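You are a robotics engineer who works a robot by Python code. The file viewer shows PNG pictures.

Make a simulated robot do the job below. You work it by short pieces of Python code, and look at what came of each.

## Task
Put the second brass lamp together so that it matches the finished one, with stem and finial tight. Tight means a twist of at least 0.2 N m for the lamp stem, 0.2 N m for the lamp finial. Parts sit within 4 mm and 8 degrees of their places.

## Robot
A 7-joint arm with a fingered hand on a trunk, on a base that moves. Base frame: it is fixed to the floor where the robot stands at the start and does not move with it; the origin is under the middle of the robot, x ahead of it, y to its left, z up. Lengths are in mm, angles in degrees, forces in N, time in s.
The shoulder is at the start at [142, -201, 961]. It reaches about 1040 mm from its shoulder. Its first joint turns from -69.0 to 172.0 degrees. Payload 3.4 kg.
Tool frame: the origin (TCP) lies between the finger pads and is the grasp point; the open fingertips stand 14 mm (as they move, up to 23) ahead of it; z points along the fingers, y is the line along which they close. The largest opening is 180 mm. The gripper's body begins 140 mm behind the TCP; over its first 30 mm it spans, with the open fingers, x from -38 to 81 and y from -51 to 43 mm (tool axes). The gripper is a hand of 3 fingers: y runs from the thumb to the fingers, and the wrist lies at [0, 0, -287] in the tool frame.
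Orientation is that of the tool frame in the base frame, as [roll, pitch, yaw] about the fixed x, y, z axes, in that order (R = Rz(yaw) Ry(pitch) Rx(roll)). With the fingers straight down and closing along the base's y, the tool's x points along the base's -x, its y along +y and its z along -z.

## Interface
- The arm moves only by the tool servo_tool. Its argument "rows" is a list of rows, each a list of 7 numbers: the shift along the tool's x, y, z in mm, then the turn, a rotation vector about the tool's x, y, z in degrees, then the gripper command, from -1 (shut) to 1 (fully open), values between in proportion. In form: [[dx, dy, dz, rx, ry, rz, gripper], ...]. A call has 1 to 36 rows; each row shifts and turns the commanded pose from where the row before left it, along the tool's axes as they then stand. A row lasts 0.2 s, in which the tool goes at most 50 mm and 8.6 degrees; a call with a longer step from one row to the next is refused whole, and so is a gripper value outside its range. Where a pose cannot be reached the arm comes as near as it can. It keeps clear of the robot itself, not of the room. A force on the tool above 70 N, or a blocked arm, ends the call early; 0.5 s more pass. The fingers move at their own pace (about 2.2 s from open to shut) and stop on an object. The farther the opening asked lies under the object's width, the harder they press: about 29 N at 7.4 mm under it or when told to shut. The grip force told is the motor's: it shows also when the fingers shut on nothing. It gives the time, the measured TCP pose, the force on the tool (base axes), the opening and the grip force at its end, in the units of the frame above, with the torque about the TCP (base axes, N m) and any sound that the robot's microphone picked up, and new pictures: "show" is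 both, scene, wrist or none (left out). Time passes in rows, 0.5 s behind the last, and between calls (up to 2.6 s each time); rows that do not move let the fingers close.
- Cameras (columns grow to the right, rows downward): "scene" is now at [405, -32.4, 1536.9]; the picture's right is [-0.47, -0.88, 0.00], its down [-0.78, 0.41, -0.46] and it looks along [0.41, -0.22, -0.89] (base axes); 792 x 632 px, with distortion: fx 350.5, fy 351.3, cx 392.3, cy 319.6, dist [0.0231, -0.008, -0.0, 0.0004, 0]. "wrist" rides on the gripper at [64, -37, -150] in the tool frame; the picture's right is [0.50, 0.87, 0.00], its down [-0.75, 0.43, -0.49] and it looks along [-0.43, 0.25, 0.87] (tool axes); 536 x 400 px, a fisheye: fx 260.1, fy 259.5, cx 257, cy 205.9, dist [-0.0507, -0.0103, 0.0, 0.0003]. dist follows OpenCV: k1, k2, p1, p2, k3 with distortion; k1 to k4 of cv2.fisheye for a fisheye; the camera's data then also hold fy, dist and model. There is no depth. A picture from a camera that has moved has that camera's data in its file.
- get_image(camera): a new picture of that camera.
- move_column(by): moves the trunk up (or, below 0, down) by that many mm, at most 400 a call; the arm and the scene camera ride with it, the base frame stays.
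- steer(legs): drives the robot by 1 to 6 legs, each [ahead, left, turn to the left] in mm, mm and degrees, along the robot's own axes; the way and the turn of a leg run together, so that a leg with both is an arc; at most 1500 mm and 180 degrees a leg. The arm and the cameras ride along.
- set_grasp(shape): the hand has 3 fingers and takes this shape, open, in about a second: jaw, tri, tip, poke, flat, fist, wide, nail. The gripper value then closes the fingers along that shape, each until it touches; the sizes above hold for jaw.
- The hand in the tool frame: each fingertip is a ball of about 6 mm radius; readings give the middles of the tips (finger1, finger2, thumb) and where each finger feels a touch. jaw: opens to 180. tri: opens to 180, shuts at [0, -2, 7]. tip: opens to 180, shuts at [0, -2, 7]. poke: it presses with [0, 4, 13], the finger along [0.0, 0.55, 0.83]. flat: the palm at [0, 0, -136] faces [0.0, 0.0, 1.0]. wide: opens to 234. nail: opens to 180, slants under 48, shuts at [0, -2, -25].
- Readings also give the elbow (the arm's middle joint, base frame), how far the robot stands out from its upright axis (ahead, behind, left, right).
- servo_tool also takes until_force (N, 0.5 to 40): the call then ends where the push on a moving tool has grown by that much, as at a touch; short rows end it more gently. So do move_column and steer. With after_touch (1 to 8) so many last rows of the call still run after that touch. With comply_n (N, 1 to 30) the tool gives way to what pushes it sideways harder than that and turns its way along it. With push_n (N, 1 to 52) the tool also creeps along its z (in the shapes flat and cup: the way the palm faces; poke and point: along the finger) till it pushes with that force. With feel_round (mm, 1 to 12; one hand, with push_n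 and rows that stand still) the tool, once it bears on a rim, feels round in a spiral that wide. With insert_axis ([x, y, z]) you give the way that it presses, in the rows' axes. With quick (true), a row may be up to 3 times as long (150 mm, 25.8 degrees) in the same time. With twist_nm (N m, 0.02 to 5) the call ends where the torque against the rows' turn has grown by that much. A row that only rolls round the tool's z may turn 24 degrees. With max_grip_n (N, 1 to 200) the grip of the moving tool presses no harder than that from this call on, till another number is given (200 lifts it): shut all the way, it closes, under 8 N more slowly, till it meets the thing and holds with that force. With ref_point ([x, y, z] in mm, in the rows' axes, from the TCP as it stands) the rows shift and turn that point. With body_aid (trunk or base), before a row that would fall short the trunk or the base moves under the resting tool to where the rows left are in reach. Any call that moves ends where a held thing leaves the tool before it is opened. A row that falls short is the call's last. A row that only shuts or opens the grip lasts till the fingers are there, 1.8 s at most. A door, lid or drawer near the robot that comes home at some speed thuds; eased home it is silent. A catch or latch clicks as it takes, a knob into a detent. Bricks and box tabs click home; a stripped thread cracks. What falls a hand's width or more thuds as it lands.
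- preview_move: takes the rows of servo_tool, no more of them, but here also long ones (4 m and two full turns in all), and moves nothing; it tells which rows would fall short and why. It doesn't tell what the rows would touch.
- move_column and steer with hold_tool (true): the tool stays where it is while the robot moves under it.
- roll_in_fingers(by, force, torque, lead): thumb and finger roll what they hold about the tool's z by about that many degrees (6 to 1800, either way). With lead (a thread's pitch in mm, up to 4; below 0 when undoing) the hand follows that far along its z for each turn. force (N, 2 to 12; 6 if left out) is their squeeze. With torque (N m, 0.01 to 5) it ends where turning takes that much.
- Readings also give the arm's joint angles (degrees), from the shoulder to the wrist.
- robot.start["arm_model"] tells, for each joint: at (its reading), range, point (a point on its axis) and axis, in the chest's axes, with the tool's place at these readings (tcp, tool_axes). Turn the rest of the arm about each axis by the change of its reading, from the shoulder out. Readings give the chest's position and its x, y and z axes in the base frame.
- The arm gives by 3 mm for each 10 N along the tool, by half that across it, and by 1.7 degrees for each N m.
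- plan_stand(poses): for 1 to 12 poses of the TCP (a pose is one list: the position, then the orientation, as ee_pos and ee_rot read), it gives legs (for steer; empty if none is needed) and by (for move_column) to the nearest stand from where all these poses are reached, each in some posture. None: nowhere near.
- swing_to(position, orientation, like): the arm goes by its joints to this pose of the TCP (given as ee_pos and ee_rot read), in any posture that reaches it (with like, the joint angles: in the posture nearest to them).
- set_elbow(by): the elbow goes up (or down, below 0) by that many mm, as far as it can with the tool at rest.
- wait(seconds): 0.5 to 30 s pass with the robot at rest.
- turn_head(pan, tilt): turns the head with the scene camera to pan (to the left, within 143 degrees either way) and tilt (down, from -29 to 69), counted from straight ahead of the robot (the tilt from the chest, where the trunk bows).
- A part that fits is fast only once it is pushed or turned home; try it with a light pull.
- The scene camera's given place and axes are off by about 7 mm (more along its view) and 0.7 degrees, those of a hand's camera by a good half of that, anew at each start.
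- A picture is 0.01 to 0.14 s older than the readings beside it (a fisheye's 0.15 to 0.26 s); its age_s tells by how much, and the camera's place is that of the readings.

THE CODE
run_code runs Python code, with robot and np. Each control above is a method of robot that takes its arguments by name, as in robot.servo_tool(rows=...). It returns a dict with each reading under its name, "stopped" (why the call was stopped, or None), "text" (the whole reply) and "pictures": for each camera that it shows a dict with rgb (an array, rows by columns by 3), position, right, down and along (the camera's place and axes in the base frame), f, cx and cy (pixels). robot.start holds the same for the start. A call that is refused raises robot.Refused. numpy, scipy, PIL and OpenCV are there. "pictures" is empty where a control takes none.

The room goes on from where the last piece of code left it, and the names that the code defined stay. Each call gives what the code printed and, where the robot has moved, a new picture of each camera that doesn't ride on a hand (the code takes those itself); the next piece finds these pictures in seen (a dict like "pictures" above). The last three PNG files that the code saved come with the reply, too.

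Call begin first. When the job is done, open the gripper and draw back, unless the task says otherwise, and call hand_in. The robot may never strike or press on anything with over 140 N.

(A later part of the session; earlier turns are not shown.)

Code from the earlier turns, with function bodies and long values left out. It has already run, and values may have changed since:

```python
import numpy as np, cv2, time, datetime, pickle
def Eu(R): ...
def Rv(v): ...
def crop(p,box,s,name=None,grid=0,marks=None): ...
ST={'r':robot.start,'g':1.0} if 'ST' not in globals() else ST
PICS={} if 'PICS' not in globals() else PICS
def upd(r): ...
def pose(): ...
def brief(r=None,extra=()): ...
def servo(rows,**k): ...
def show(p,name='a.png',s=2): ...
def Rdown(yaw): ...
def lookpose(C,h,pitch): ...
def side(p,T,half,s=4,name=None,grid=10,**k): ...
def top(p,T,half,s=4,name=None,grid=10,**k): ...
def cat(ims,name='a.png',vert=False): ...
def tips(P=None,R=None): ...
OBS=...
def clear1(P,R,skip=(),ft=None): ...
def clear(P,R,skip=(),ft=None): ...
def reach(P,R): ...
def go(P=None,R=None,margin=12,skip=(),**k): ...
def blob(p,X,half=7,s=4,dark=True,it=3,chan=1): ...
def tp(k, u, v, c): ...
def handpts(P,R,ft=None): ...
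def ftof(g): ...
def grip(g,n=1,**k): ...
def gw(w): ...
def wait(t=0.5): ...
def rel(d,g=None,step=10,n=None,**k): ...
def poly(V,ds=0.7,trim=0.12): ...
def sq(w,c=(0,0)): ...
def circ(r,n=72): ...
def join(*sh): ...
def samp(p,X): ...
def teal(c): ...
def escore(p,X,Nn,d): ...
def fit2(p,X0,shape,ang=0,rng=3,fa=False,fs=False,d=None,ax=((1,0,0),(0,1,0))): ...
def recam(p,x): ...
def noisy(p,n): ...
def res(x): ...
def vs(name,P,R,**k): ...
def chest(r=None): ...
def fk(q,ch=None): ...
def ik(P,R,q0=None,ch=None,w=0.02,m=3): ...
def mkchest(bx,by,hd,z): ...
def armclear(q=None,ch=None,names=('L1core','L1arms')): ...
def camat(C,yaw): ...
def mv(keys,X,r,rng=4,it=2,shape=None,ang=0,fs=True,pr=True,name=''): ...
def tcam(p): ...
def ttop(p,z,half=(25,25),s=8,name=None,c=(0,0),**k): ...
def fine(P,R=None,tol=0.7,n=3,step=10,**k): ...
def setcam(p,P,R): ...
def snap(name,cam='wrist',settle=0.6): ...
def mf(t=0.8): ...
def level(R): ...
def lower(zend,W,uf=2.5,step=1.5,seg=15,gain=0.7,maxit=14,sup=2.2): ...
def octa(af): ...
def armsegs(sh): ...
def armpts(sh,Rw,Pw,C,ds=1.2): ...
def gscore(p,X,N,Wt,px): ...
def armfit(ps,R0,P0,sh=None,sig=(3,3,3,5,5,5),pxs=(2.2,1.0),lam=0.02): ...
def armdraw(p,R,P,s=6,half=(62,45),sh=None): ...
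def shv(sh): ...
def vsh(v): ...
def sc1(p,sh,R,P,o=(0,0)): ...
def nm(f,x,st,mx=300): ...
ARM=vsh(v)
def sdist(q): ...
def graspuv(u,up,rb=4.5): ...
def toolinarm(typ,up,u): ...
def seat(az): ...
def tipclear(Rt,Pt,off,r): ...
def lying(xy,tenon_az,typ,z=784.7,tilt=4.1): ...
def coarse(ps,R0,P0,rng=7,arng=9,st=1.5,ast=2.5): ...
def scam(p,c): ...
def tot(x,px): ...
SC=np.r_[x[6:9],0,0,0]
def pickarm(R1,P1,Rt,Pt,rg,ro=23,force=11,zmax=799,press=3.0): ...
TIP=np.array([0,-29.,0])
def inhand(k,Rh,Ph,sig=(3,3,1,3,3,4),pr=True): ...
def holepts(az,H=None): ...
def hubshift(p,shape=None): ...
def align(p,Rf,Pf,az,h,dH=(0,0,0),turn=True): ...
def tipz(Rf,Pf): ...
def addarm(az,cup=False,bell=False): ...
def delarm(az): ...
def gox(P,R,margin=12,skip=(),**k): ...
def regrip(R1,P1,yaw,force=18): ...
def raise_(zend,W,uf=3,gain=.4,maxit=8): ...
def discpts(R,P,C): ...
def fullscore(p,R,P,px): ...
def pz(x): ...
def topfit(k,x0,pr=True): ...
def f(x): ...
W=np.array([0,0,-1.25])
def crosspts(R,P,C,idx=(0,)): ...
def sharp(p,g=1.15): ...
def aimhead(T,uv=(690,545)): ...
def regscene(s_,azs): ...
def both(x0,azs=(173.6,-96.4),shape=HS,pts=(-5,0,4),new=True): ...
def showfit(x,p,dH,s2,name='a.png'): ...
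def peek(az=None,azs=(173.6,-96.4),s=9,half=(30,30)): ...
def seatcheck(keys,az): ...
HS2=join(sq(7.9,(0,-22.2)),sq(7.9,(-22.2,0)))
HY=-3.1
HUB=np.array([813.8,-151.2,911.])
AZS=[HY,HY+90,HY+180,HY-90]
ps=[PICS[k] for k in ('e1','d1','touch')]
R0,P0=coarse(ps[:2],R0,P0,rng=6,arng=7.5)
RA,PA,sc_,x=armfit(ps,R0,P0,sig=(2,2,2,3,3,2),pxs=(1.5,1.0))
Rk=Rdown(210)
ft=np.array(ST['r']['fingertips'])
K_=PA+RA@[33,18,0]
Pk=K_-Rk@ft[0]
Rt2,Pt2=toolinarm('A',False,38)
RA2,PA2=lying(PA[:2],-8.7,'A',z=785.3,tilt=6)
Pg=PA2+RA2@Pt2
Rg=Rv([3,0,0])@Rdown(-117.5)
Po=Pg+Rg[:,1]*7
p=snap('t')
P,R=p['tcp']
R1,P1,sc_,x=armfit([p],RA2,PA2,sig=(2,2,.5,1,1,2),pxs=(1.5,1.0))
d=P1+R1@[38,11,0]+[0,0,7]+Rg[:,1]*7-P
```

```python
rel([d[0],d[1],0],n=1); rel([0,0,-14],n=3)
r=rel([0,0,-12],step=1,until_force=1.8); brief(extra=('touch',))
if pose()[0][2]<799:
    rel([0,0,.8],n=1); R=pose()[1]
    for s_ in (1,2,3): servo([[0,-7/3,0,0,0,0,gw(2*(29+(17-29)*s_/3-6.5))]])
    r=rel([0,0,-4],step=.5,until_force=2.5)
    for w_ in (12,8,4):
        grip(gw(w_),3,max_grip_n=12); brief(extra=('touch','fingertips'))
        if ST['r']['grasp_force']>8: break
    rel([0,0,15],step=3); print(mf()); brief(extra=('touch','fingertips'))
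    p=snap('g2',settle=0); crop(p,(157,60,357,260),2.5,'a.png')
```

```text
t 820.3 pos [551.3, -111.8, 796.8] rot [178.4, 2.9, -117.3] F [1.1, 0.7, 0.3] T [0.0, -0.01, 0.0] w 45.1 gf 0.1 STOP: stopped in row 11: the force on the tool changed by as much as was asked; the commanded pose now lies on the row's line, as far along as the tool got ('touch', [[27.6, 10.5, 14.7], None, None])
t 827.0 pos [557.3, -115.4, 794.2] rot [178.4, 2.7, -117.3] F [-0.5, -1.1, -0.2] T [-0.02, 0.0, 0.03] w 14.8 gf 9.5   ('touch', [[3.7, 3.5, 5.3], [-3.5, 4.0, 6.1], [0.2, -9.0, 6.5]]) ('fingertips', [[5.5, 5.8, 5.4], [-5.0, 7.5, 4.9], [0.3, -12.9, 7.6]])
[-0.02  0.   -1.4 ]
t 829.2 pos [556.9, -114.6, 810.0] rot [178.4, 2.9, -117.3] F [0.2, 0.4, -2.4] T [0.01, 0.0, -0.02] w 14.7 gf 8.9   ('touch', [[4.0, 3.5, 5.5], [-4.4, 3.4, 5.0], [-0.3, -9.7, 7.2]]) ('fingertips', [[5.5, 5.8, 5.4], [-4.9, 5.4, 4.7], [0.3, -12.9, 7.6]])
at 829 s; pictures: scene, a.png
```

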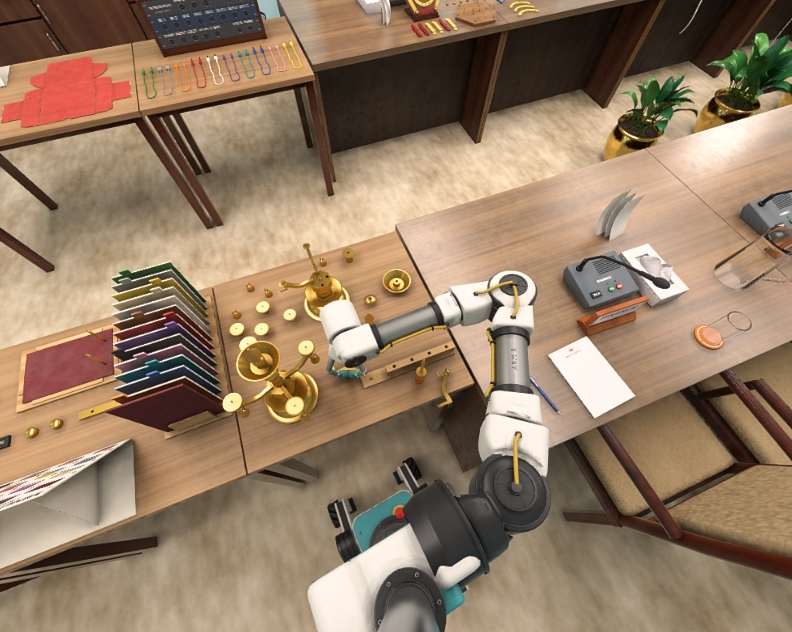

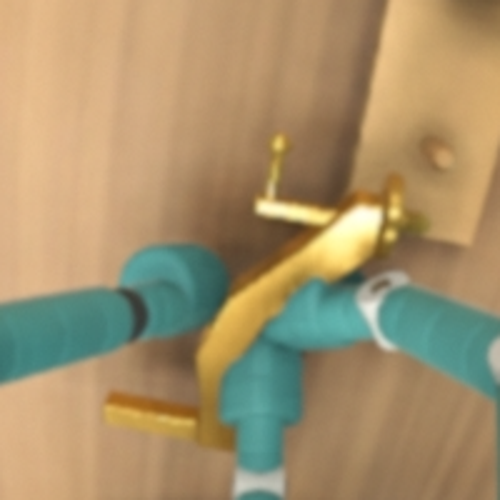

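```python
P,R=pose()
go([592,-130,812],R,quiet=True,margin=5,step=15); go([594,-320,812],R,quiet=True,margin=5,step=20); go([615,-335,812],R,quiet=True,margin=5,step=15)
r=rel([0,0,-20],step=1.5,until_force=2); brief()
grip(gw(14),2); servo([[0,2,0,0,0,0,gw(24)],[0,2,0,0,0,0,gw(36)],[0,2,0,0,0,0,gw(44)]]); rel([0,0,50],step=10)
go([615,-335,870],Rdown(150),quiet=True,g=gw(90),margin=5); vs('e1',[615,-335,850],Rdown(63),margin=5)
p=PICS['e1']; R0,P0=lying((632.5,-299),-8.7,'A'); R0,P0=coarse([p],R0,P0,rng=7.5,arng=10); R1,P1,sc_,x=armfit([p],R0,P0,sig=(2,2,.3,.5,.5,2),pxs=(1.0,)); print(P1,sc_,x)
armdraw(p,R1,P1,5).save('a.png')
```

```text
t 837.5 pos [614.7, -336.2, 794.6] rot [178.5, 3.1, -117.3] F [0.4, -0.7, -0.3] T [0.0, -0.04, -0.01] w 15.2 gf 11.8 STOP: stopped in row 14: the force on the tool changed by as much as was asked; the commanded pose now lies on the row's line, as far along as the tool got
[ 628.72 -296.68  784.49] 7.417826442173066 [-0.19  0.55  0.02  0.26  0.22 -0.88]
at 848 s; pictures: scene, a.png
```

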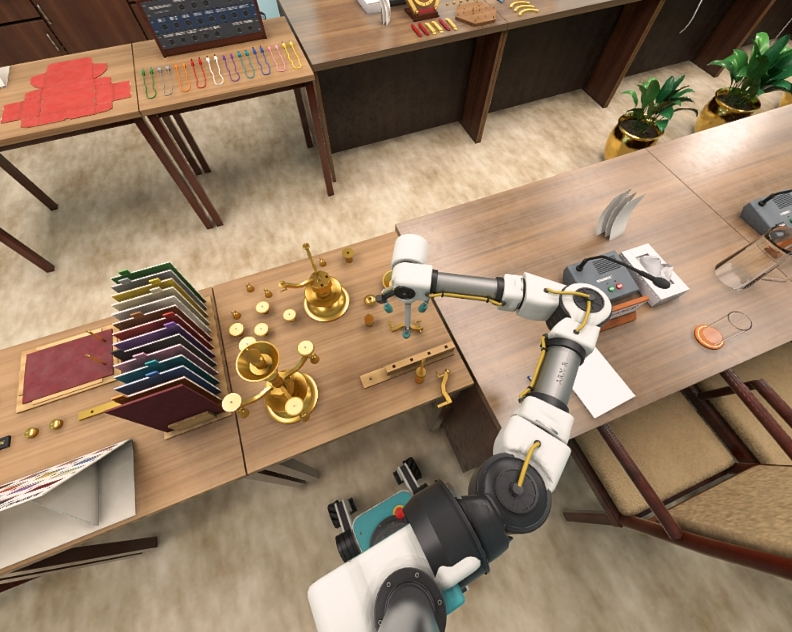

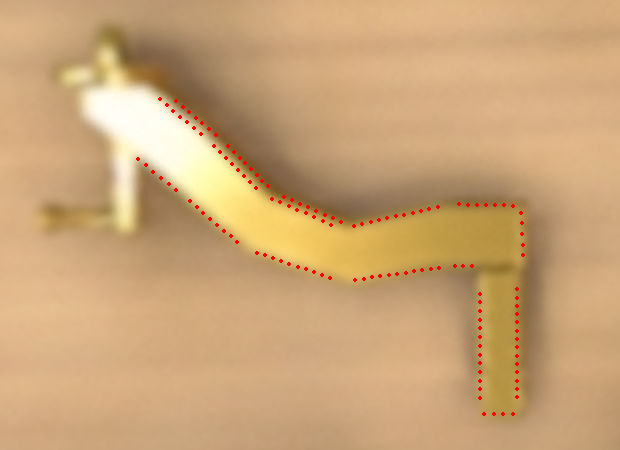

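```python
Rt,Pt=toolinarm('A',True,40); Rg=R1@Rt; Pg=P1+R1@Pt; print(Pg,Eu(Rg))
grip(gw(33),3); go(Pg+[0,0,20],Rg,quiet=True,margin=5)
res_=pickarm(R1,P1,Rt,Pt,12.8,press=3.5,force=10)
if res_:
    rel([0,0,12],step=3); p2=snap('g2'); brief(extra=('touch','fingertips','mean force'))
    cat([crop(PICS[k],(187,80,357,260),2.6) for k in ('g0','g1','g2')],'a.png')
    Rh,Ph=res_; Rh0=Rh@Rv([0,0,0])
    for k in ('g0','g2'): Rf,Pf=inhand(k,Rh,Ph)
    Rp=Rv([-4,0,0])@Rh
    if Rp[2,1]<Rh[2,1]: Rp=Rv([4,0,0])@Rh
    Rf,Pf=inhand('g2',Rp,Ph+Rh@[40,5,0]-Rp@[40,5,0]+[0,0,-1.5],sig=(3,3,.5,1,1,4))
```

```text
[ 620.95 -335.34  794.5 ] [179.13   4.26  62.65]
fit [-0.53  0.79  0.06  0.17  0.31  0.41] d [ -0.37  -0.7  -18.67] clear [12.8, 12.5, 14.7]
t 855.4 pos [622.7, -334.6, 795.8] rot [178.9, 4.1, 62.5] F [0.6, -0.4, 2.6] T [0.05, -0.04, -0.02] w 33.5 gf 0.1 STOP: stopped in row 9: the force on the tool changed by as much as was asked; the commanded pose now lies on the row's line, as far along as the tool got ('touch', [[21.3, 8.1, 14.0], None, None])
tcp in arm [40.64  1.44 -9.03] want [40.    2.53 -7.  ]
pressed [ 621.3 -334.4  795.2] [0.36 0.24 2.41] [[12.9, 2.6, 11.8], None, [1.1, -10.9, 6.8]]
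t 864.5 pos [621.9, -335.1, 794.3] rot [178.9, 4.3, 62.6] F [0.6, -0.6, 0.1] T [0.03, 0.01, 0.02] w 15.3 gf 7.6   ('touch', [[6.6, 1.4, 5.1], [-6.2, 1.6, 5.8], [0.1, -11.5, 6.9]]) ('fingertips', [[6.6, 5.0, 6.0], [-6.4, 4.8, 5.8], [0.1, -14.3, 7.3]]) ('mean force', [0.36, -0.36, 0.5])
t 866.6 pos [620.6, -335.1, 805.2] rot [178.9, 4.3, 62.5] F [-0.2, -0.4, -1.7] T [0.02, -0.01, 0.02] w 16.9 gf 10.0   ('touch', [[5.5, 0.0, 5.0], [-6.9, -0.5, 5.5], [-0.1, -11.8, 6.4]]) ('fingertips', [[5.9, 3.7, 4.8], [-6.3, 3.6, 4.9], [-0.3, -14.8, 5.8]]) ('mean force', [-0.01, -0.03, -1.39])
g0 tip [48.38 15.53  7.63] root [ 38.66 -11.52  11.47] mid [-0.6  -3.36  7.4 ] u [-0.94  0.32 -0.12] v [-0.34 -0.93  0.13] 9.39
g2 tip [49.14 13.91  5.36] root [ 39.6  -13.46   6.22] mid [ 0.18 -5.04  5.85] u [-0.94  0.33 -0.01] v [-0.33 -0.94  0.03] 7.96
g2 tip [49.06 14.11  4.23] root [ 39.6  -13.21   6.48] mid [ 0.16 -4.97  5.16] u [-0.95  0.32 -0.04] v [-0.33 -0.94  0.08] 8.01
at 867 s; pictures: scene, a.png
```

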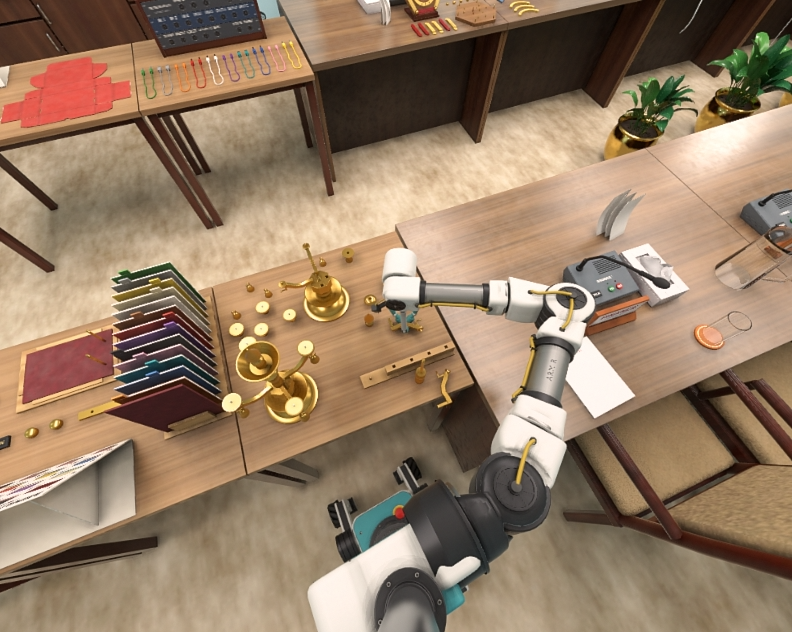

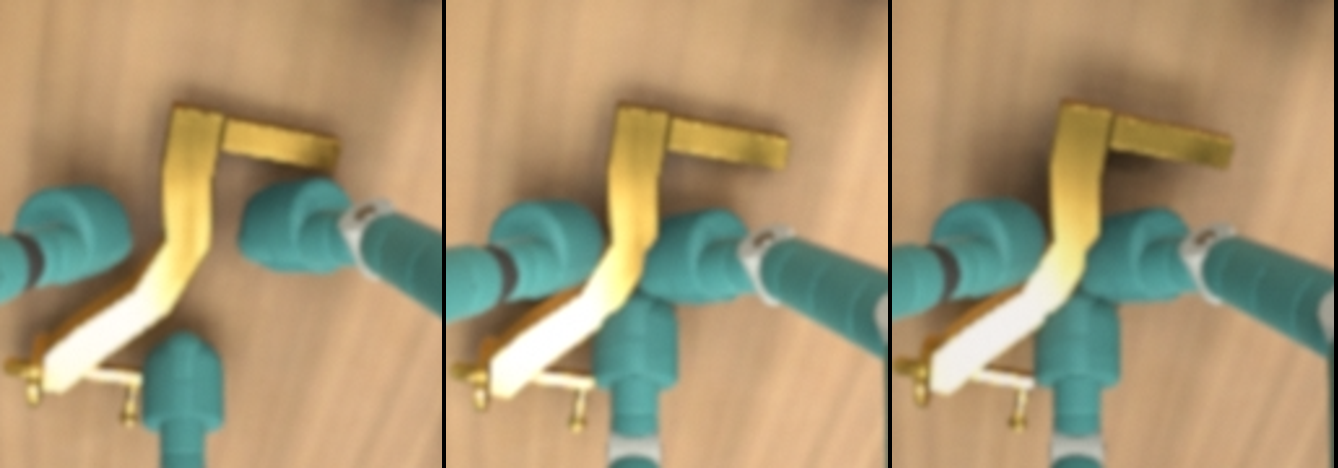

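```python
def toHole(Rf,Pf,AZ,shape,via=(700,-270,990)):
    Ra,Pa=seat(AZ); RI=Ra@Rf.T; PI=Pa-RI@Pf
    go(via,RI,astep=7,quiet=True)
    go(PI+[0,-15,62],RI,step=25,quiet=True,margin=8); go(PI+[0,0,42],RI,step=10,quiet=True,margin=4)
    p=snap('i1'); q=tcam(p); print(ST['r']['fingertips'],ST['r'].get('touch'),ST['r']['joint angles'])
    R2,P2,sc_,x=armfit([q],Rf,Pf+[0,1,0],sig=(2,2,.3,.7,.7,3),pxs=(1.6,1.0)); print(sc_,x,P2+R2@TIP)
    P,R=p['tcp']; dH=hubshift(p,shape); print(dH)
    X,N,Wt=armpts(ARM,R@R2,P+R@P2,p['position'],ds=2.5)
    M=np.vstack([X[Wt>.2]]+[holepts(a,HUB+dH) for a in AZS[2:]])
    crop(p,(190,70,370,250),4,'a.png',marks=M)
    return R2,P2,p,dH
AZ=AZS[2]
rel([0,0,170],step=25)
Rf,Pf,p,dH=toHole(Rf,Pf,AZ,HS2,via=(660,-290,990))
```

```text
[[5.9, 3.7, 4.8], [-6.3, 3.6, 4.9], [-0.3, -14.8, 5.8]] [[5.0, 0.7, 4.3], [-5.6, 0.3, 5.0], [0.0, -11.8, 6.4]] [50.0, 40.3, -29.6, 71.4, 141.2, -75.0, 118.5]
6.20594487130437 [ 0.38  0.53 -0.03  0.   -0.44  0.21] [48.46 14.87  3.95]
[-0.36 -0.08 -0.36]
at 876 s; pictures: scene, a.png
```

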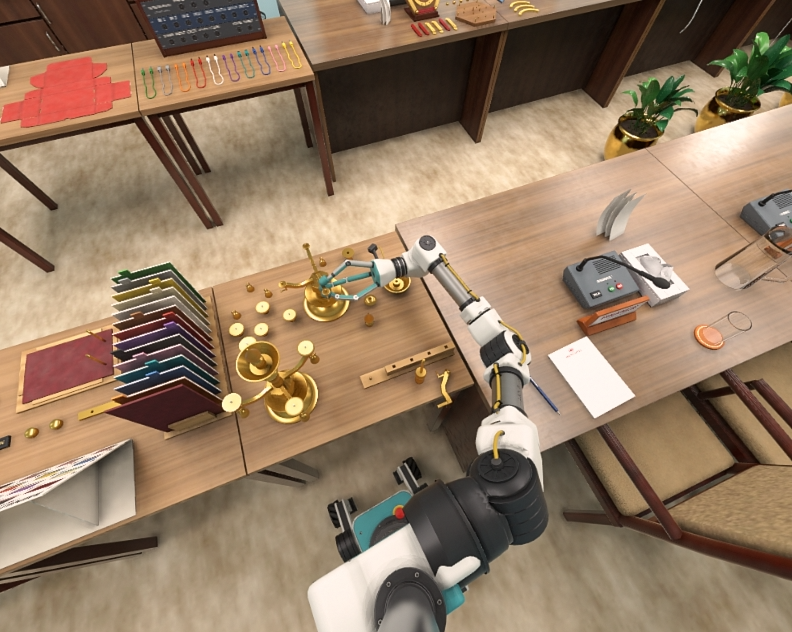

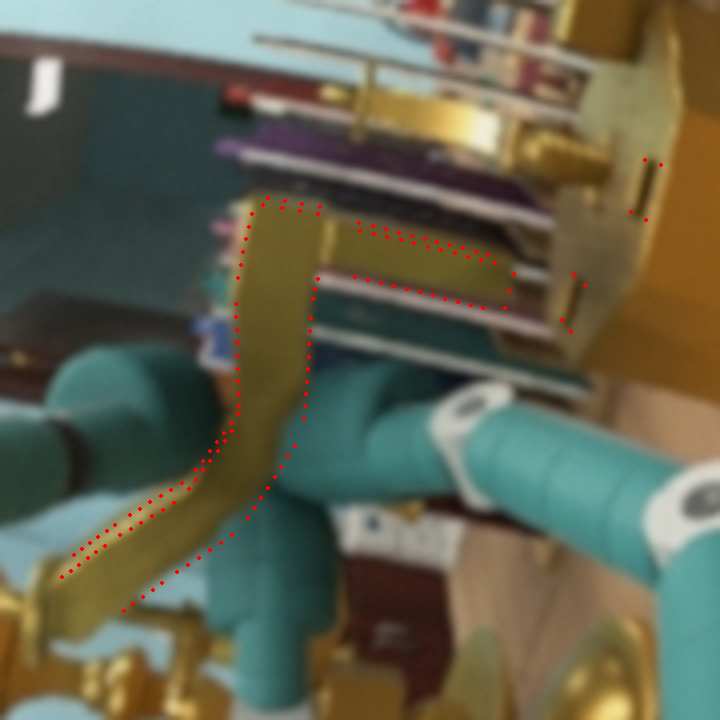

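```python
def tryin(p,dH,shape):
    align(p,Rf,Pf,AZ,4,dH)
    p=snap('i2'); dH=hubshift(p,shape); P,R=p['tcp']; e=P+R@(Pf+Rf@TIP)-seat(AZ)[1]-dH; print(dH,e)
    rel([-e[0]*.7,-e[1]*.7,0],n=1)
    r=rel([0,0,-e[2]-8],step=.7,until_force=1.8); brief(); print(tipz(Rf,Pf)-seat(AZ)[1],mf(.6)-W)
    p=snap('i3',settle=0)
    cat([crop(PICS[k],(230,85,360,185),5.5) for k in ('i2','i3')],'a.png')
W=np.array([0,0,-1.25]); tryin(p,dH,HS2)
```

```text
tip now [-0.17  0.44 11.27] turn [-0.24 -0.3   0.39]
[-0.31  0.09  0.36] [-0.31 -0.1   4.02]
t 880.7 pos [750.3, -151.8, 940.0] rot [-85.3, 18.8, -3.9] F [-0.8, -0.5, -1.4] T [0.0, -0.01, -0.01] w 17.2 gf 9.8 STOP: stopped in row 11: the force on the tool changed by as much as was asked; the commanded pose now lies on the row's line, as far along as the tool got
[ 0.13  0.54 -0.34] [-0.5   0.39  0.41]
at 881 s; pictures: scene, a.png
```

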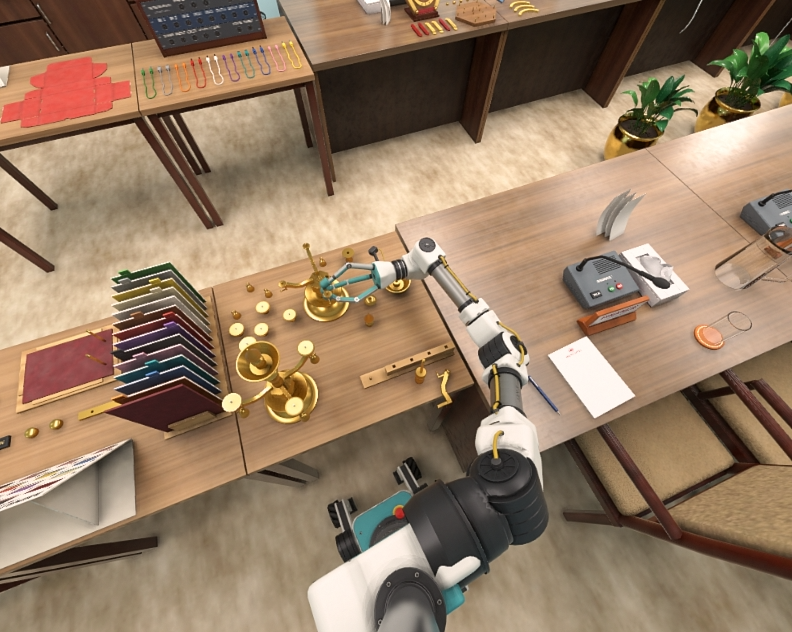

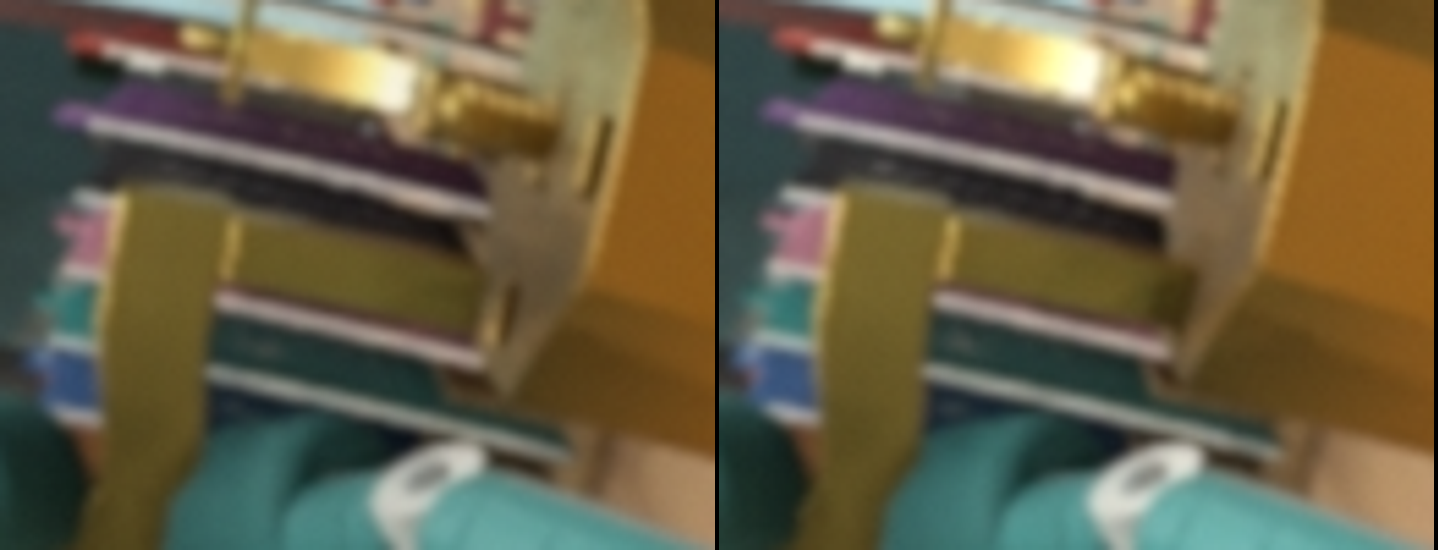

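```python
rel([-.6,.4,0],n=1)
print(lower(925,W,uf=2.5,step=.7,seg=6,gain=0.5,maxit=6,sup=1.8)); print(tipz(Rf,Pf)-seat(AZ)[1])
p=snap('i3',settle=0); crop(p,(190,70,370,250),3.5,'a.png')
```

```text
z 937.4 xy [ 749.6 -152.9] dF [-0.38  0.    0.08] w 16.7 stop
  z 932.5 xy [ 749.2 -152.1] dF [-0.42  0.3   0.05] w 16.8 
  z 925.8 xy [ 749.3 -151.9] dF [-0.16  0.33  0.6 ] w 16.9 
  z 925.5 xy [ 748.5 -151. ] dF [ 0.06 -0.01  0.6 ] w 16.9 
end
[ -1.62   1.21 -14.79]
at 892 s; pictures: scene, a.png
```

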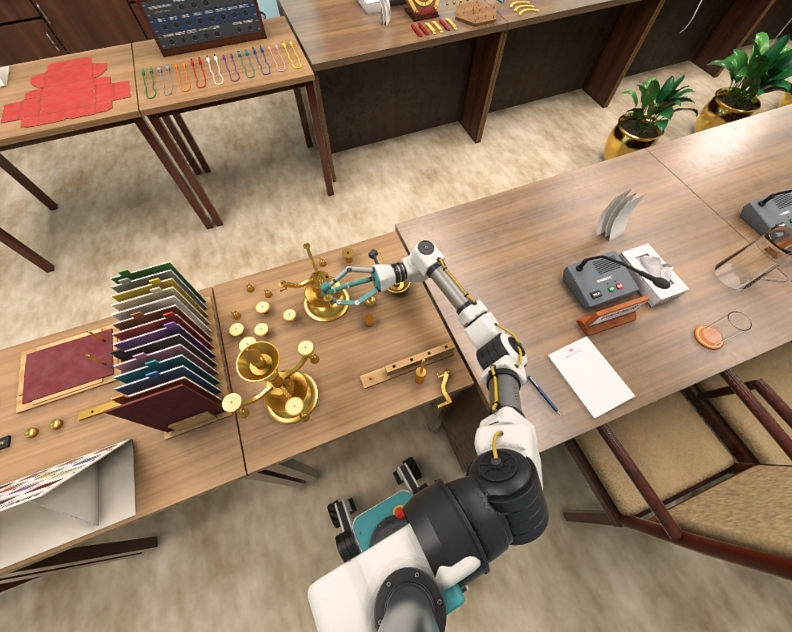

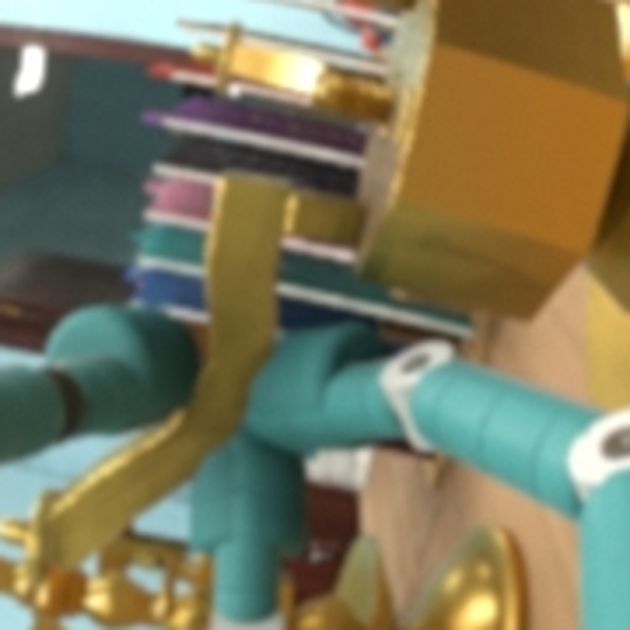

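```python
grip(gw(30),3); print(mf()); P,R=pose(); r=rel(-R[:,2]*45,step=5,until_force=3); brief()
p=snap('i6'); Ra,Pa=seat(AZ)
cands=[(gscore(p,*armpts(ARM,Ra,Pa+[0,0,h],p['position']),1.2),h) for h in np.arange(0,20,1.)]; h0=max(cands)[1]; print(h0)
P,R=pose(); go(P+[-10,-30,90],R,quiet=True,margin=8); go([620,-260,1010],R,quiet=True,margin=8)
gox([620,-250,1010],Rdown(60)); print(ST['r']['joint angles'])
r=upd(robot.steer(legs=[[60,0,0]]))
Pa=Pa+[0,0,h0]; T=Pa+Ra@[30,0,0]; T[2]=1003
gox(T+[0,0,10],Rdown(60),g=gw(90))
vs('a1',T,Rdown(60),margin=8); vs('a2',T,Rdown(176.9),margin=8); vs('a3',T,Rdown(260),margin=8); print(ST['r']['joint angles'])
ps=[PICS[k] for k in ('a1','a2','a3')]
R1,P1,sc_,x=armfit(ps,Ra,Pa,sig=(1,2,1,1,2,1.5),pxs=(1.5,1.0)); print(P1-seat(AZ)[1],x,sc_)
ims=[]
for p in ps:
    X,N,Wt=armpts(ARM,R1,P1,p['position'],ds=3); ims.append(top(p,[770,-148,930],(45,85),4,grid=0,marks=X[Wt>.2]))
cat(ims,'a.png')
```

```text
[-0.46 -0.14  0.13]
t 896.8 pos [743.1, -196.5, 922.4] rot [-85.5, 18.7, -4.0] F [0.2, -1.0, -0.4] T [-0.02, 0.0, 0.02] w 30.8 gf 0.1  
13.0
[104.5, 51.8, -78.3, 114.1, 102.6, -104.5, 94.6]
[103.4, 32.8, -79.4, 95.6, 97.6, -103.9, -105.5]
[ 0.04  0.86 11.41] [ 0.08 -2.64  1.3   0.42 -0.68 -1.72] 6.261646985701236
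at 917 s; pictures: scene, a.png
```

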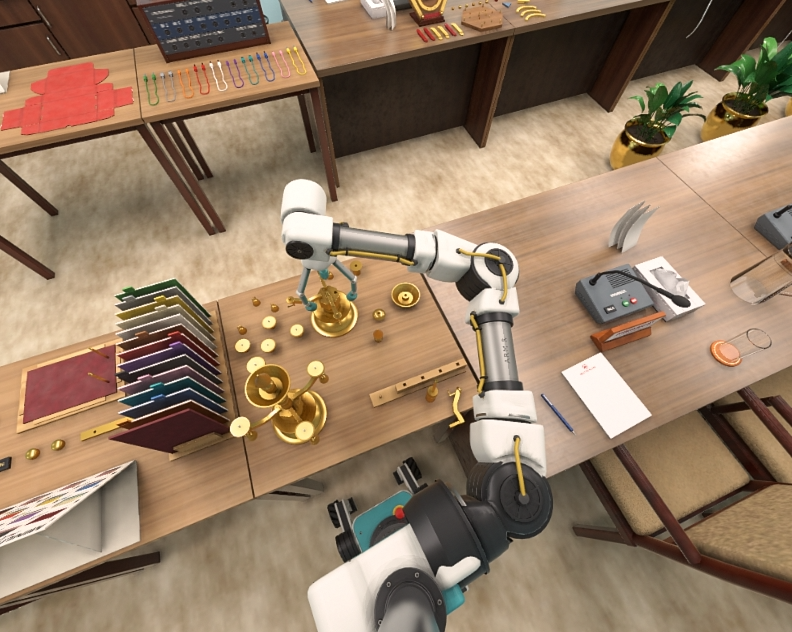

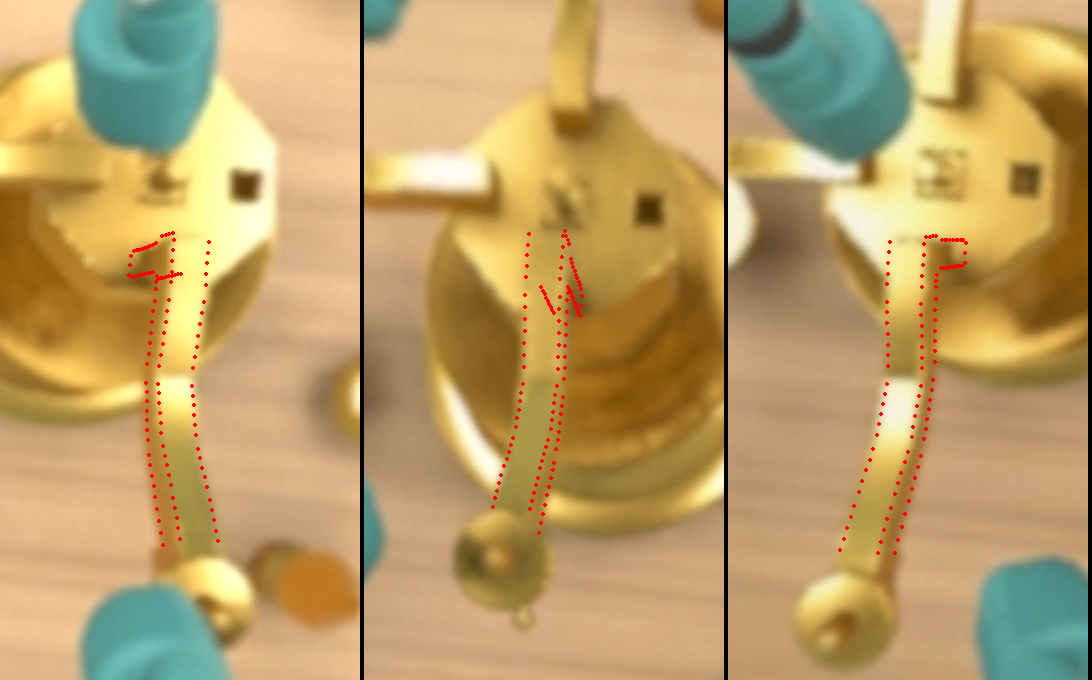

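```python
def regrip(R1,P1,yaw,force=10,uv=(35,3.5,0)):
    Rg=Rdown(yaw); G=P1+R1@uv+[0,0,7]+Rg[:,1]*4.5
    go(G+[0,0,68],Rg,quiet=True,margin=5,g=gw(30)); grip(gw(30),2); go(G+[0,0,25],Rg,quiet=True,margin=2)
    p=snap('t'); P,R=p['tcp']; R2,P2,sc_,x=armfit([p],R1,P1,sig=(.5,.3,2,.3,1,.3),pxs=(1.0,)); print('fit',x)
    G=P2+R2@uv+[0,0,7]+Rg[:,1]*4.5; d=G-P; print(d)
    rel([d[0],d[1],0],n=1); r=rel([0,0,d[2]],step=2,until_force=2); brief(extra=('touch',))
    if r['stopped']: return None
    p=snap('g0'); P,R=p['tcp']
    grip(-1,1,max_grip_n=force); grip(-1,3); brief(extra=('touch','fingertips','mean force'))
    return R.T@R2,R.T@(P2-P)
P1=P1+[0,0,1]
go(None,Rdown(130),quiet=True,margin=8)
res_=regrip(R1,P1,-3.5)
if res_:
    Rh,Ph=res_; z0=pose()[0][2]; F=np.array(ST['r']['mean force']); rel([*np.clip(F[:2]*.4,-1.5,1.5),0],n=1)
    p1=snap('g1')
    print(raise_(z0+24,np.array([0,0,-1.2]))); p2=snap('g2'); brief(extra=('touch','fingertips','mean force'))
    cat([crop(PICS[k],(187,80,337,270),3) for k in ('g0','g1','g2')],'a.png')
```

```text
fit [ 1.3   0.12  0.28 -0.17 -0.37  0.1 ]
[ -1.41  -0.38 -24.35]
t 931.7 pos [754.6, -151.1, 933.1] rot [180.0, 0.0, -3.3] F [0.9, 0.1, 0.5] T [-0.01, 0.01, 0.0] w 28.4 gf 0.0   ('touch', None)
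t 934.5 pos [754.8, -151.1, 932.6] rot [-179.9, 0.0, -3.3] F [0.6, 0.1, 0.4] T [-0.01, 0.04, 0.0] w 10.1 gf 10.1   ('touch', [[1.9, 2.3, 5.8], [-2.9, 2.3, 6.4], [-0.6, -9.0, 6.0]]) ('fingertips', [[3.4, 4.1, 7.3], [-5.2, 5.0, 5.8], [0.2, -14.0, 6.8]]) ('mean force', [0.51, 0.22, -0.28])
  z 943.7 dF [ 0.   -0.22 -0.12] 
  z 953.2 dF [-0.16  0.   -0.02] 
  z 957.8 dF [-0.03  0.14 -0.29] 
end
t 944.5 pos [754.6, -150.7, 957.0] rot [180.0, 0.0, -3.4] F [-0.6, -0.4, -0.6] T [0.0, -0.03, 0.0] w 10.2 gf 10.1   ('touch', [[1.7, 0.3, 6.8], [-4.3, -0.1, 6.0], [-0.2, -11.5, 6.6]]) ('fingertips', [[3.4, 3.2, 7.2], [-5.3, 3.1, 6.2], [-0.1, -15.1, 6.7]]) ('mean force', [-0.04, -0.13, -1.25])
at 944 s; pictures: scene, a.png
```

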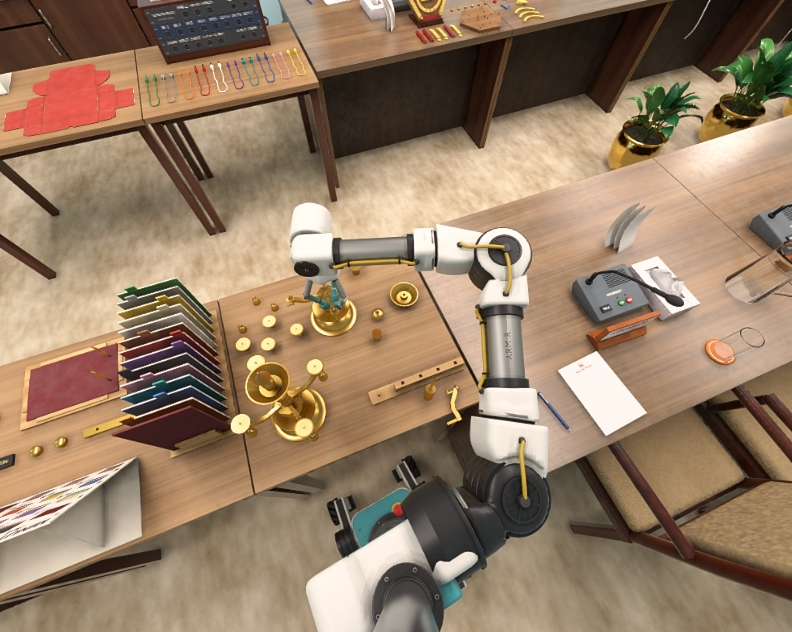

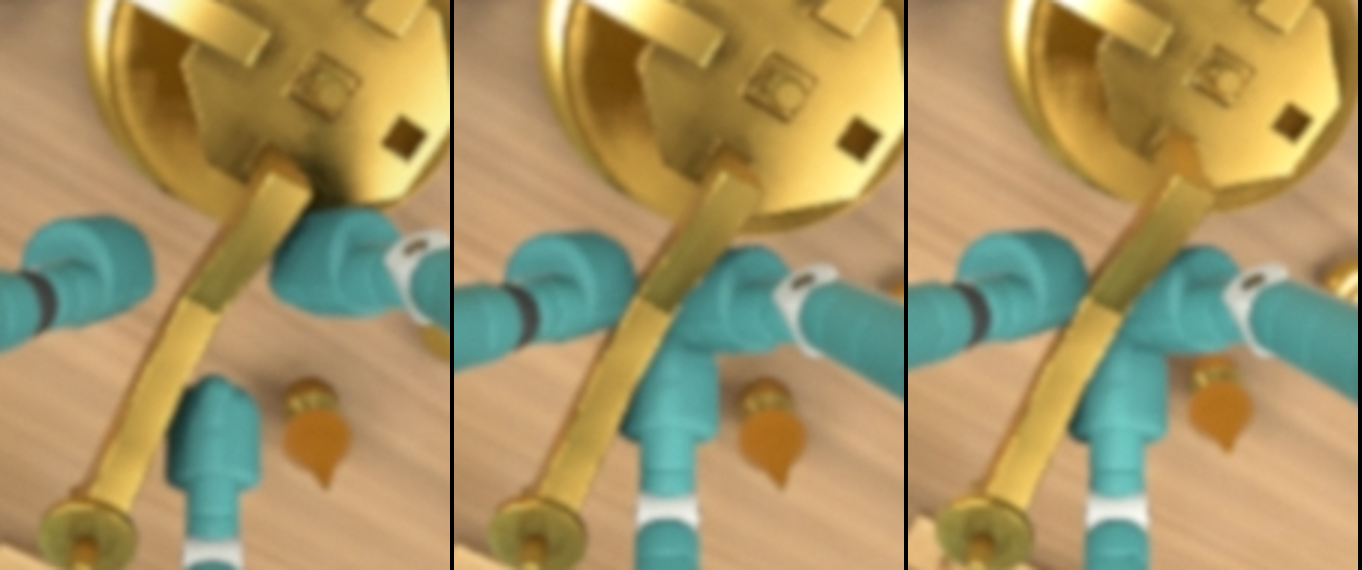

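```python
print(ARM,TIP); print(OBS.keys()); print(Rh,Ph); print(HUB,HY,SC)
brief(extra=('fingertips','joint angles','touch'))
show(PICS['g2'],'a.png',2)
```

```text
{'top': [[-4.506712421011129, 12.040346654630902], [9.267567266771259, 12.387157148453447], [30.914595237698734, 7.54989836650424], [46.31385736299413, 14.306754509917095], [57.0370644131888, 25.06501687806456], [67.68076994819833, 34.07278603041663]], 'bot': [[-4.8795574194138895, 1.0485190791778622], [8.965168802387234, 0.27135658212248426], [30.665214793587154, -2.8070411099431176], [49.67909735540236, 3.659685156646689], [61.966084565340545, 14.220398394485407], [71.7769266442428, 22.128800899602577]], 't': 8.5, 'w': 7.4, 'L': np.float64(28.999999999999996)} [  0. -29.   0.]
dict_keys(['L1core', 'L1foot', 'L2foot', 'L2post', 'stem', 'finial', 'ball', 'bowl', 'stemrod', 'trumpet', 'L2pan', 'L2collar', 'L2hub', 'rack0', 'rack1', 'rack2', 'rack3', 'rack4', 'rack5', 'rack6', 'rack7', 'rack8', 'rack9', 'rack10', 'rack11', 'rack12', 'rack13', 'rack14', 'rack15', 'rack16', 'rack17', 'rack18', 'rack19', 'rack20', 'rack21', 'rack22', 'rack23', 'rack24', 'peg', 'L1cup0', 'L1bell0', 'L1bar0_55', 'L1bar0_70', 'L1bar0_85', 'L1cup1', 'L1bell1', 'L1bar1_55', 'L1bar1_70', 'L1bar1_85', 'L1cup2', 'L1bell2', 'L1bar2_55', 'L1bar2_70', 'L1bar2_85', 'L1cup3', 'L1bell3', 'L1bar3_55', 'L1bar3_70', 'L1bar3_85', 'arm-3_0', 'arm-3_1', 'arm-3_2', 'arm-3_3', 'arm-3_4', 'arm-3_5', 'arm-3_6', 'arm-3_7', 'arm-3_8', 'arm-3_9', 'arm87_0', 'arm87_1', 'arm87_2', 'arm87_3', 'arm87_4', 'arm87_5', 'arm87_6', 'arm87_7', 'arm87_8', 'arm87_9'])
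[[-1.   -0.03  0.01]
 [-0.01 -0.   -1.  ]
 [ 0.03 -1.    0.  ]] [35.13 -3.83  9.22]
[ 813.8 -151.2  911. ] -3.1 [ 3.09 -0.37 -4.27  0.    0.    0.  ]
t 944.5 pos [754.6, -150.7, 957.0] rot [180.0, 0.0, -3.4] F [-0.6, -0.4, -0.6] T [0.0, -0.03, 0.0] w 10.2 gf 10.1   ('fingertips', [[3.4, 3.2, 7.2], [-5.3, 3.1, 6.2], [-0.1, -15.1, 6.7]]) ('joint angles', [112.9, 34.1, -101.3, 99.2, 103.6, -86.6, 156.8]) ('touch', [[1.7, 0.3, 6.8], [-4.3, -0.1, 6.0], [-0.2, -11.5, 6.6]])
at 944 s; pictures: a.png
```

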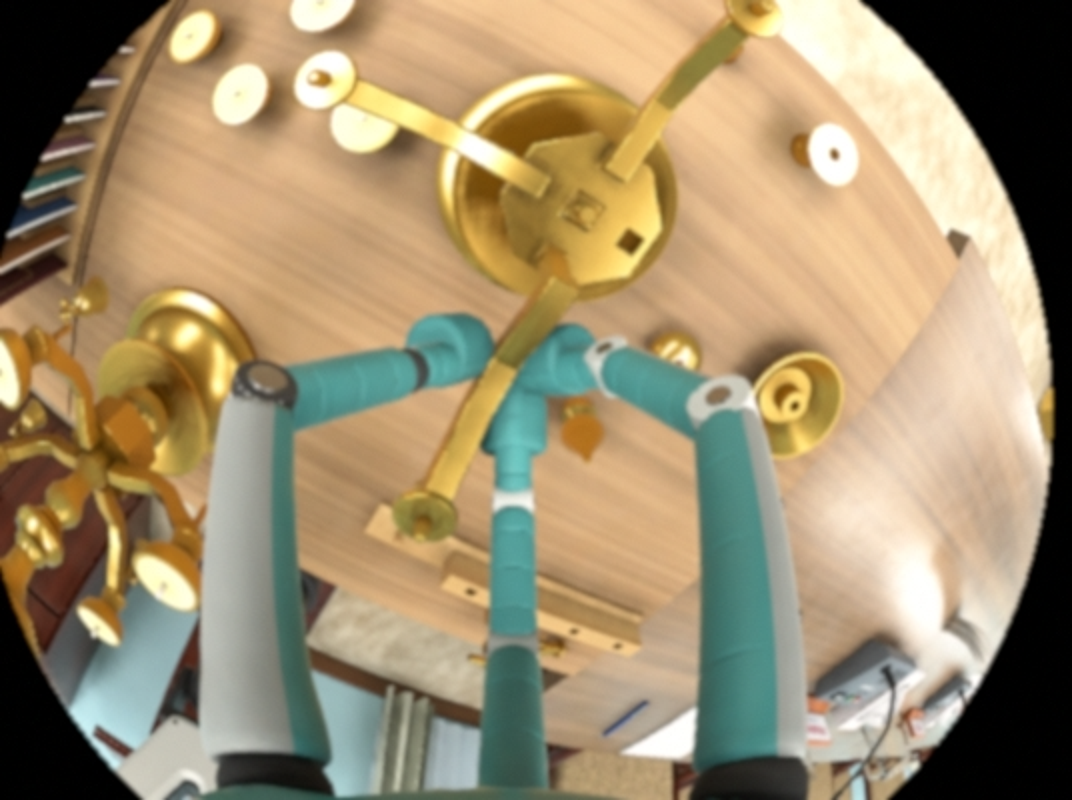

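```python
AZ=-93.1
rel([0,0,22],step=4)
Ra,Pa=seat(AZ); RI=Rdown(86.9); 
Ph1=Ph+[0,-1.5,0]
PI=Pa-RI@(Ph1+Rh@TIP)
print(PI, clear(PI+[0,0,28],RI), reach(PI+[0,0,28],RI))
# arc around the hub
for a in (15,30,45,60,75,90):
    Z=Rv([0,0,a]); Pn=HUB+Z@(np.array([754.6,-150.7,979])-HUB)
    go(Pn,Rdown(-3.4+a),quiet=True,step=10,astep=4,margin=5)
brief(extra=('fingertips','joint angles','touch'))
p=snap('i0'); show(p,'a.png',2)
```

```text
[ 815.84 -209.58  949.21] (39.7, 'L2post') (True, 'every row is in reach')
t 954.3 pos [813.1, -210.6, 980.0] rot [-179.7, 0.1, 86.5] F [-0.4, -0.6, -1.9] T [0.01, -0.02, 0.01] w 9.7 gf 10.3   ('fingertips', [[3.4, 3.2, 7.2], [-6.5, 1.5, 6.2], [-0.1, -15.1, 6.7]]) ('joint angles', [107.9, 34.2, -93.7, 85.2, 99.7, -94.3, 54.7]) ('touch', [[2.5, 0.1, 6.6], [-3.5, -1.2, 6.1], [-0.5, -12.0, 6.9]])
at 955 s; pictures: scene, a.png
```

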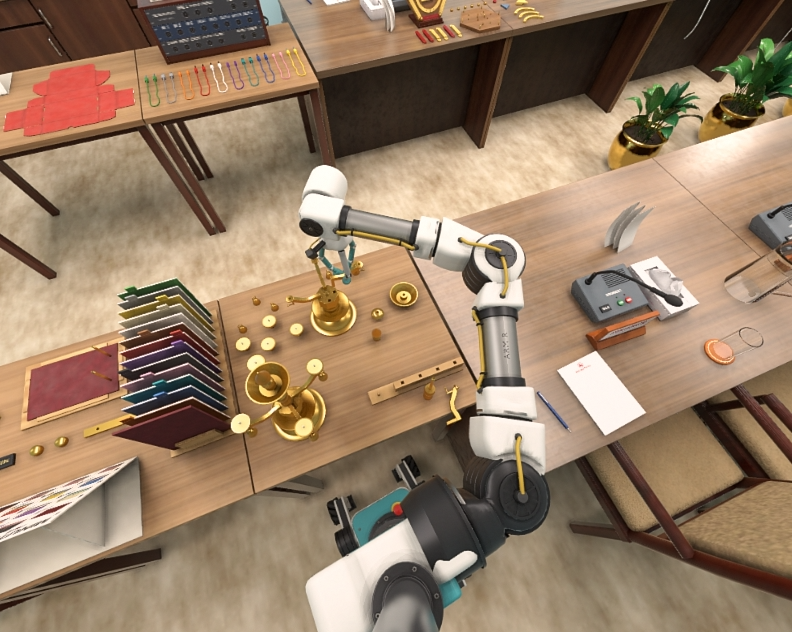

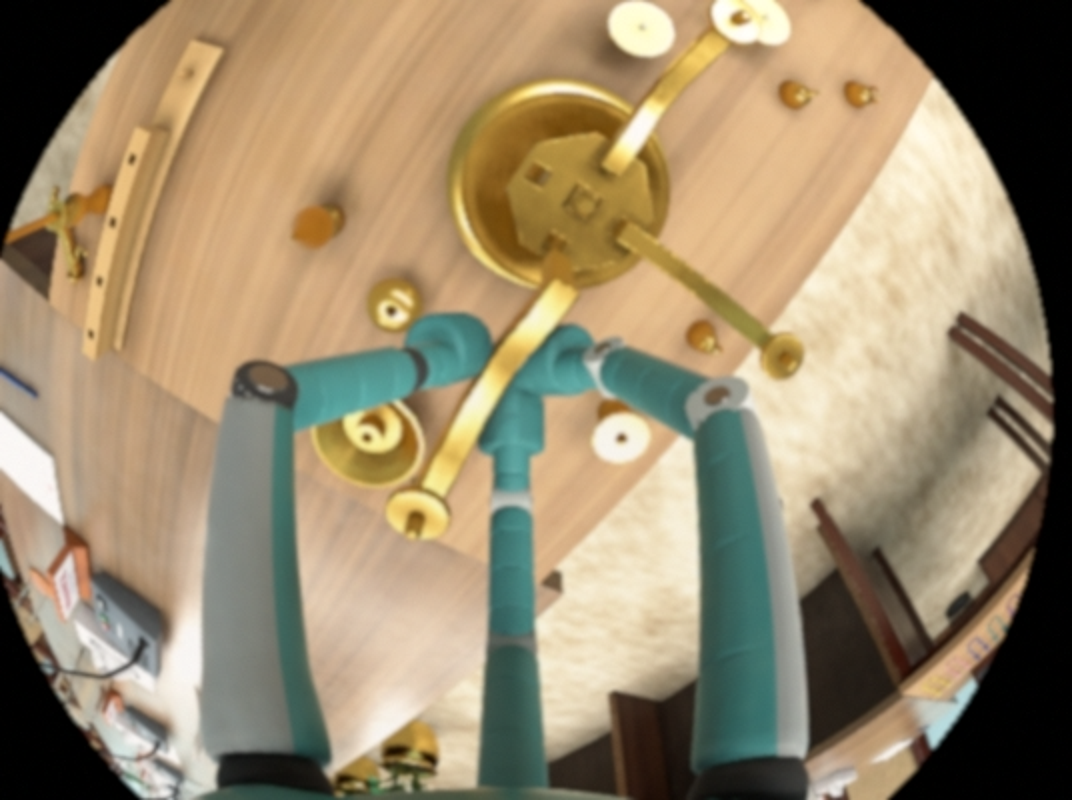

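```python
PV=np.array([35,4.,0])
G=Ph+Rh@PV
def pz(x): R=Rv([0,0,x[5]])@Rh@Rv([x[3],0,x[4]]); return R,G+x[:3]-R@PV
for k in ('g0','g1','g2','i0'): x=topfit(k,np.array([0,-1.,0,0,0,0]))
rel([0,0,-20],step=3,until_force=2.5); brief(extra=('fingertips',))
p=snap('i1'); x=topfit('i1',x); Rf,Pf=pz(x)
HS3=join(sq(7.9,(-22.2,0)))
P,R=p['tcp']; dH=hubshift(p,join(sq(7.9,(-22.2,0)),sq(7.9,(0,-22.2))))
print('dH',dH,'tip',P+R@(Pf+Rf@TIP)-seat(AZ)[1])
X,N,Wt=armpts(ARM,R@Rf,P+R@Pf,p['position'],ds=2.5)
M=np.vstack([X[Wt>.2],discpts(R@Rf,P+R@Pf,p['position'])[0][::3]]+[holepts(a,HUB+dH) for a in AZS[2:]])
cat([crop(sharp(p),(180,60,360,280),3.6,marks=M),crop(sharp(p),(240,65,330,175),7.2)],'a.png')
```

```text
g0 [-0.41 -1.06 -1.23 -1.36 10.85  3.17] -6.58 tip [28.9  -4.05 43.17] disc [215.53 259.46]
g1 [-0.97 -1.37 -0.67  0.5  11.58  2.3 ] -6.33 tip [27.81 -3.66 44.1 ] disc [214.22 258.81]
g2 [-0.69 -2.1  -0.64 -0.84  5.56  2.63] -6.65 tip [32.   -4.83 40.9 ] disc [212.22 258.06]
i0 [-0.57 -0.83  0.9   5.23 -9.54  0.13] -8.01 tip [40.16 -1.67 32.57] disc [210.22 252.36]
t 956.8 pos [812.4, -211.1, 959.0] rot [-179.7, 0.1, 86.6] F [0.4, -0.2, -2.0] T [-0.01, -0.05, 0.02] w 10.0 gf 10.1   ('fingertips', [[3.4, 3.2, 7.2], [-6.5, 1.5, 6.2], [-0.1, -15.1, 6.7]])
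i1 [ -2.33  -0.43   1.19   6.42 -20.18  -1.9 ] -8.33 tip [42.5  -2.62 24.85] disc [211.85 249.91]
dH [-0.2   1.51 -0.08] tip [-0.19  4.8  23.16]
at 957 s; pictures: scene, a.png
```

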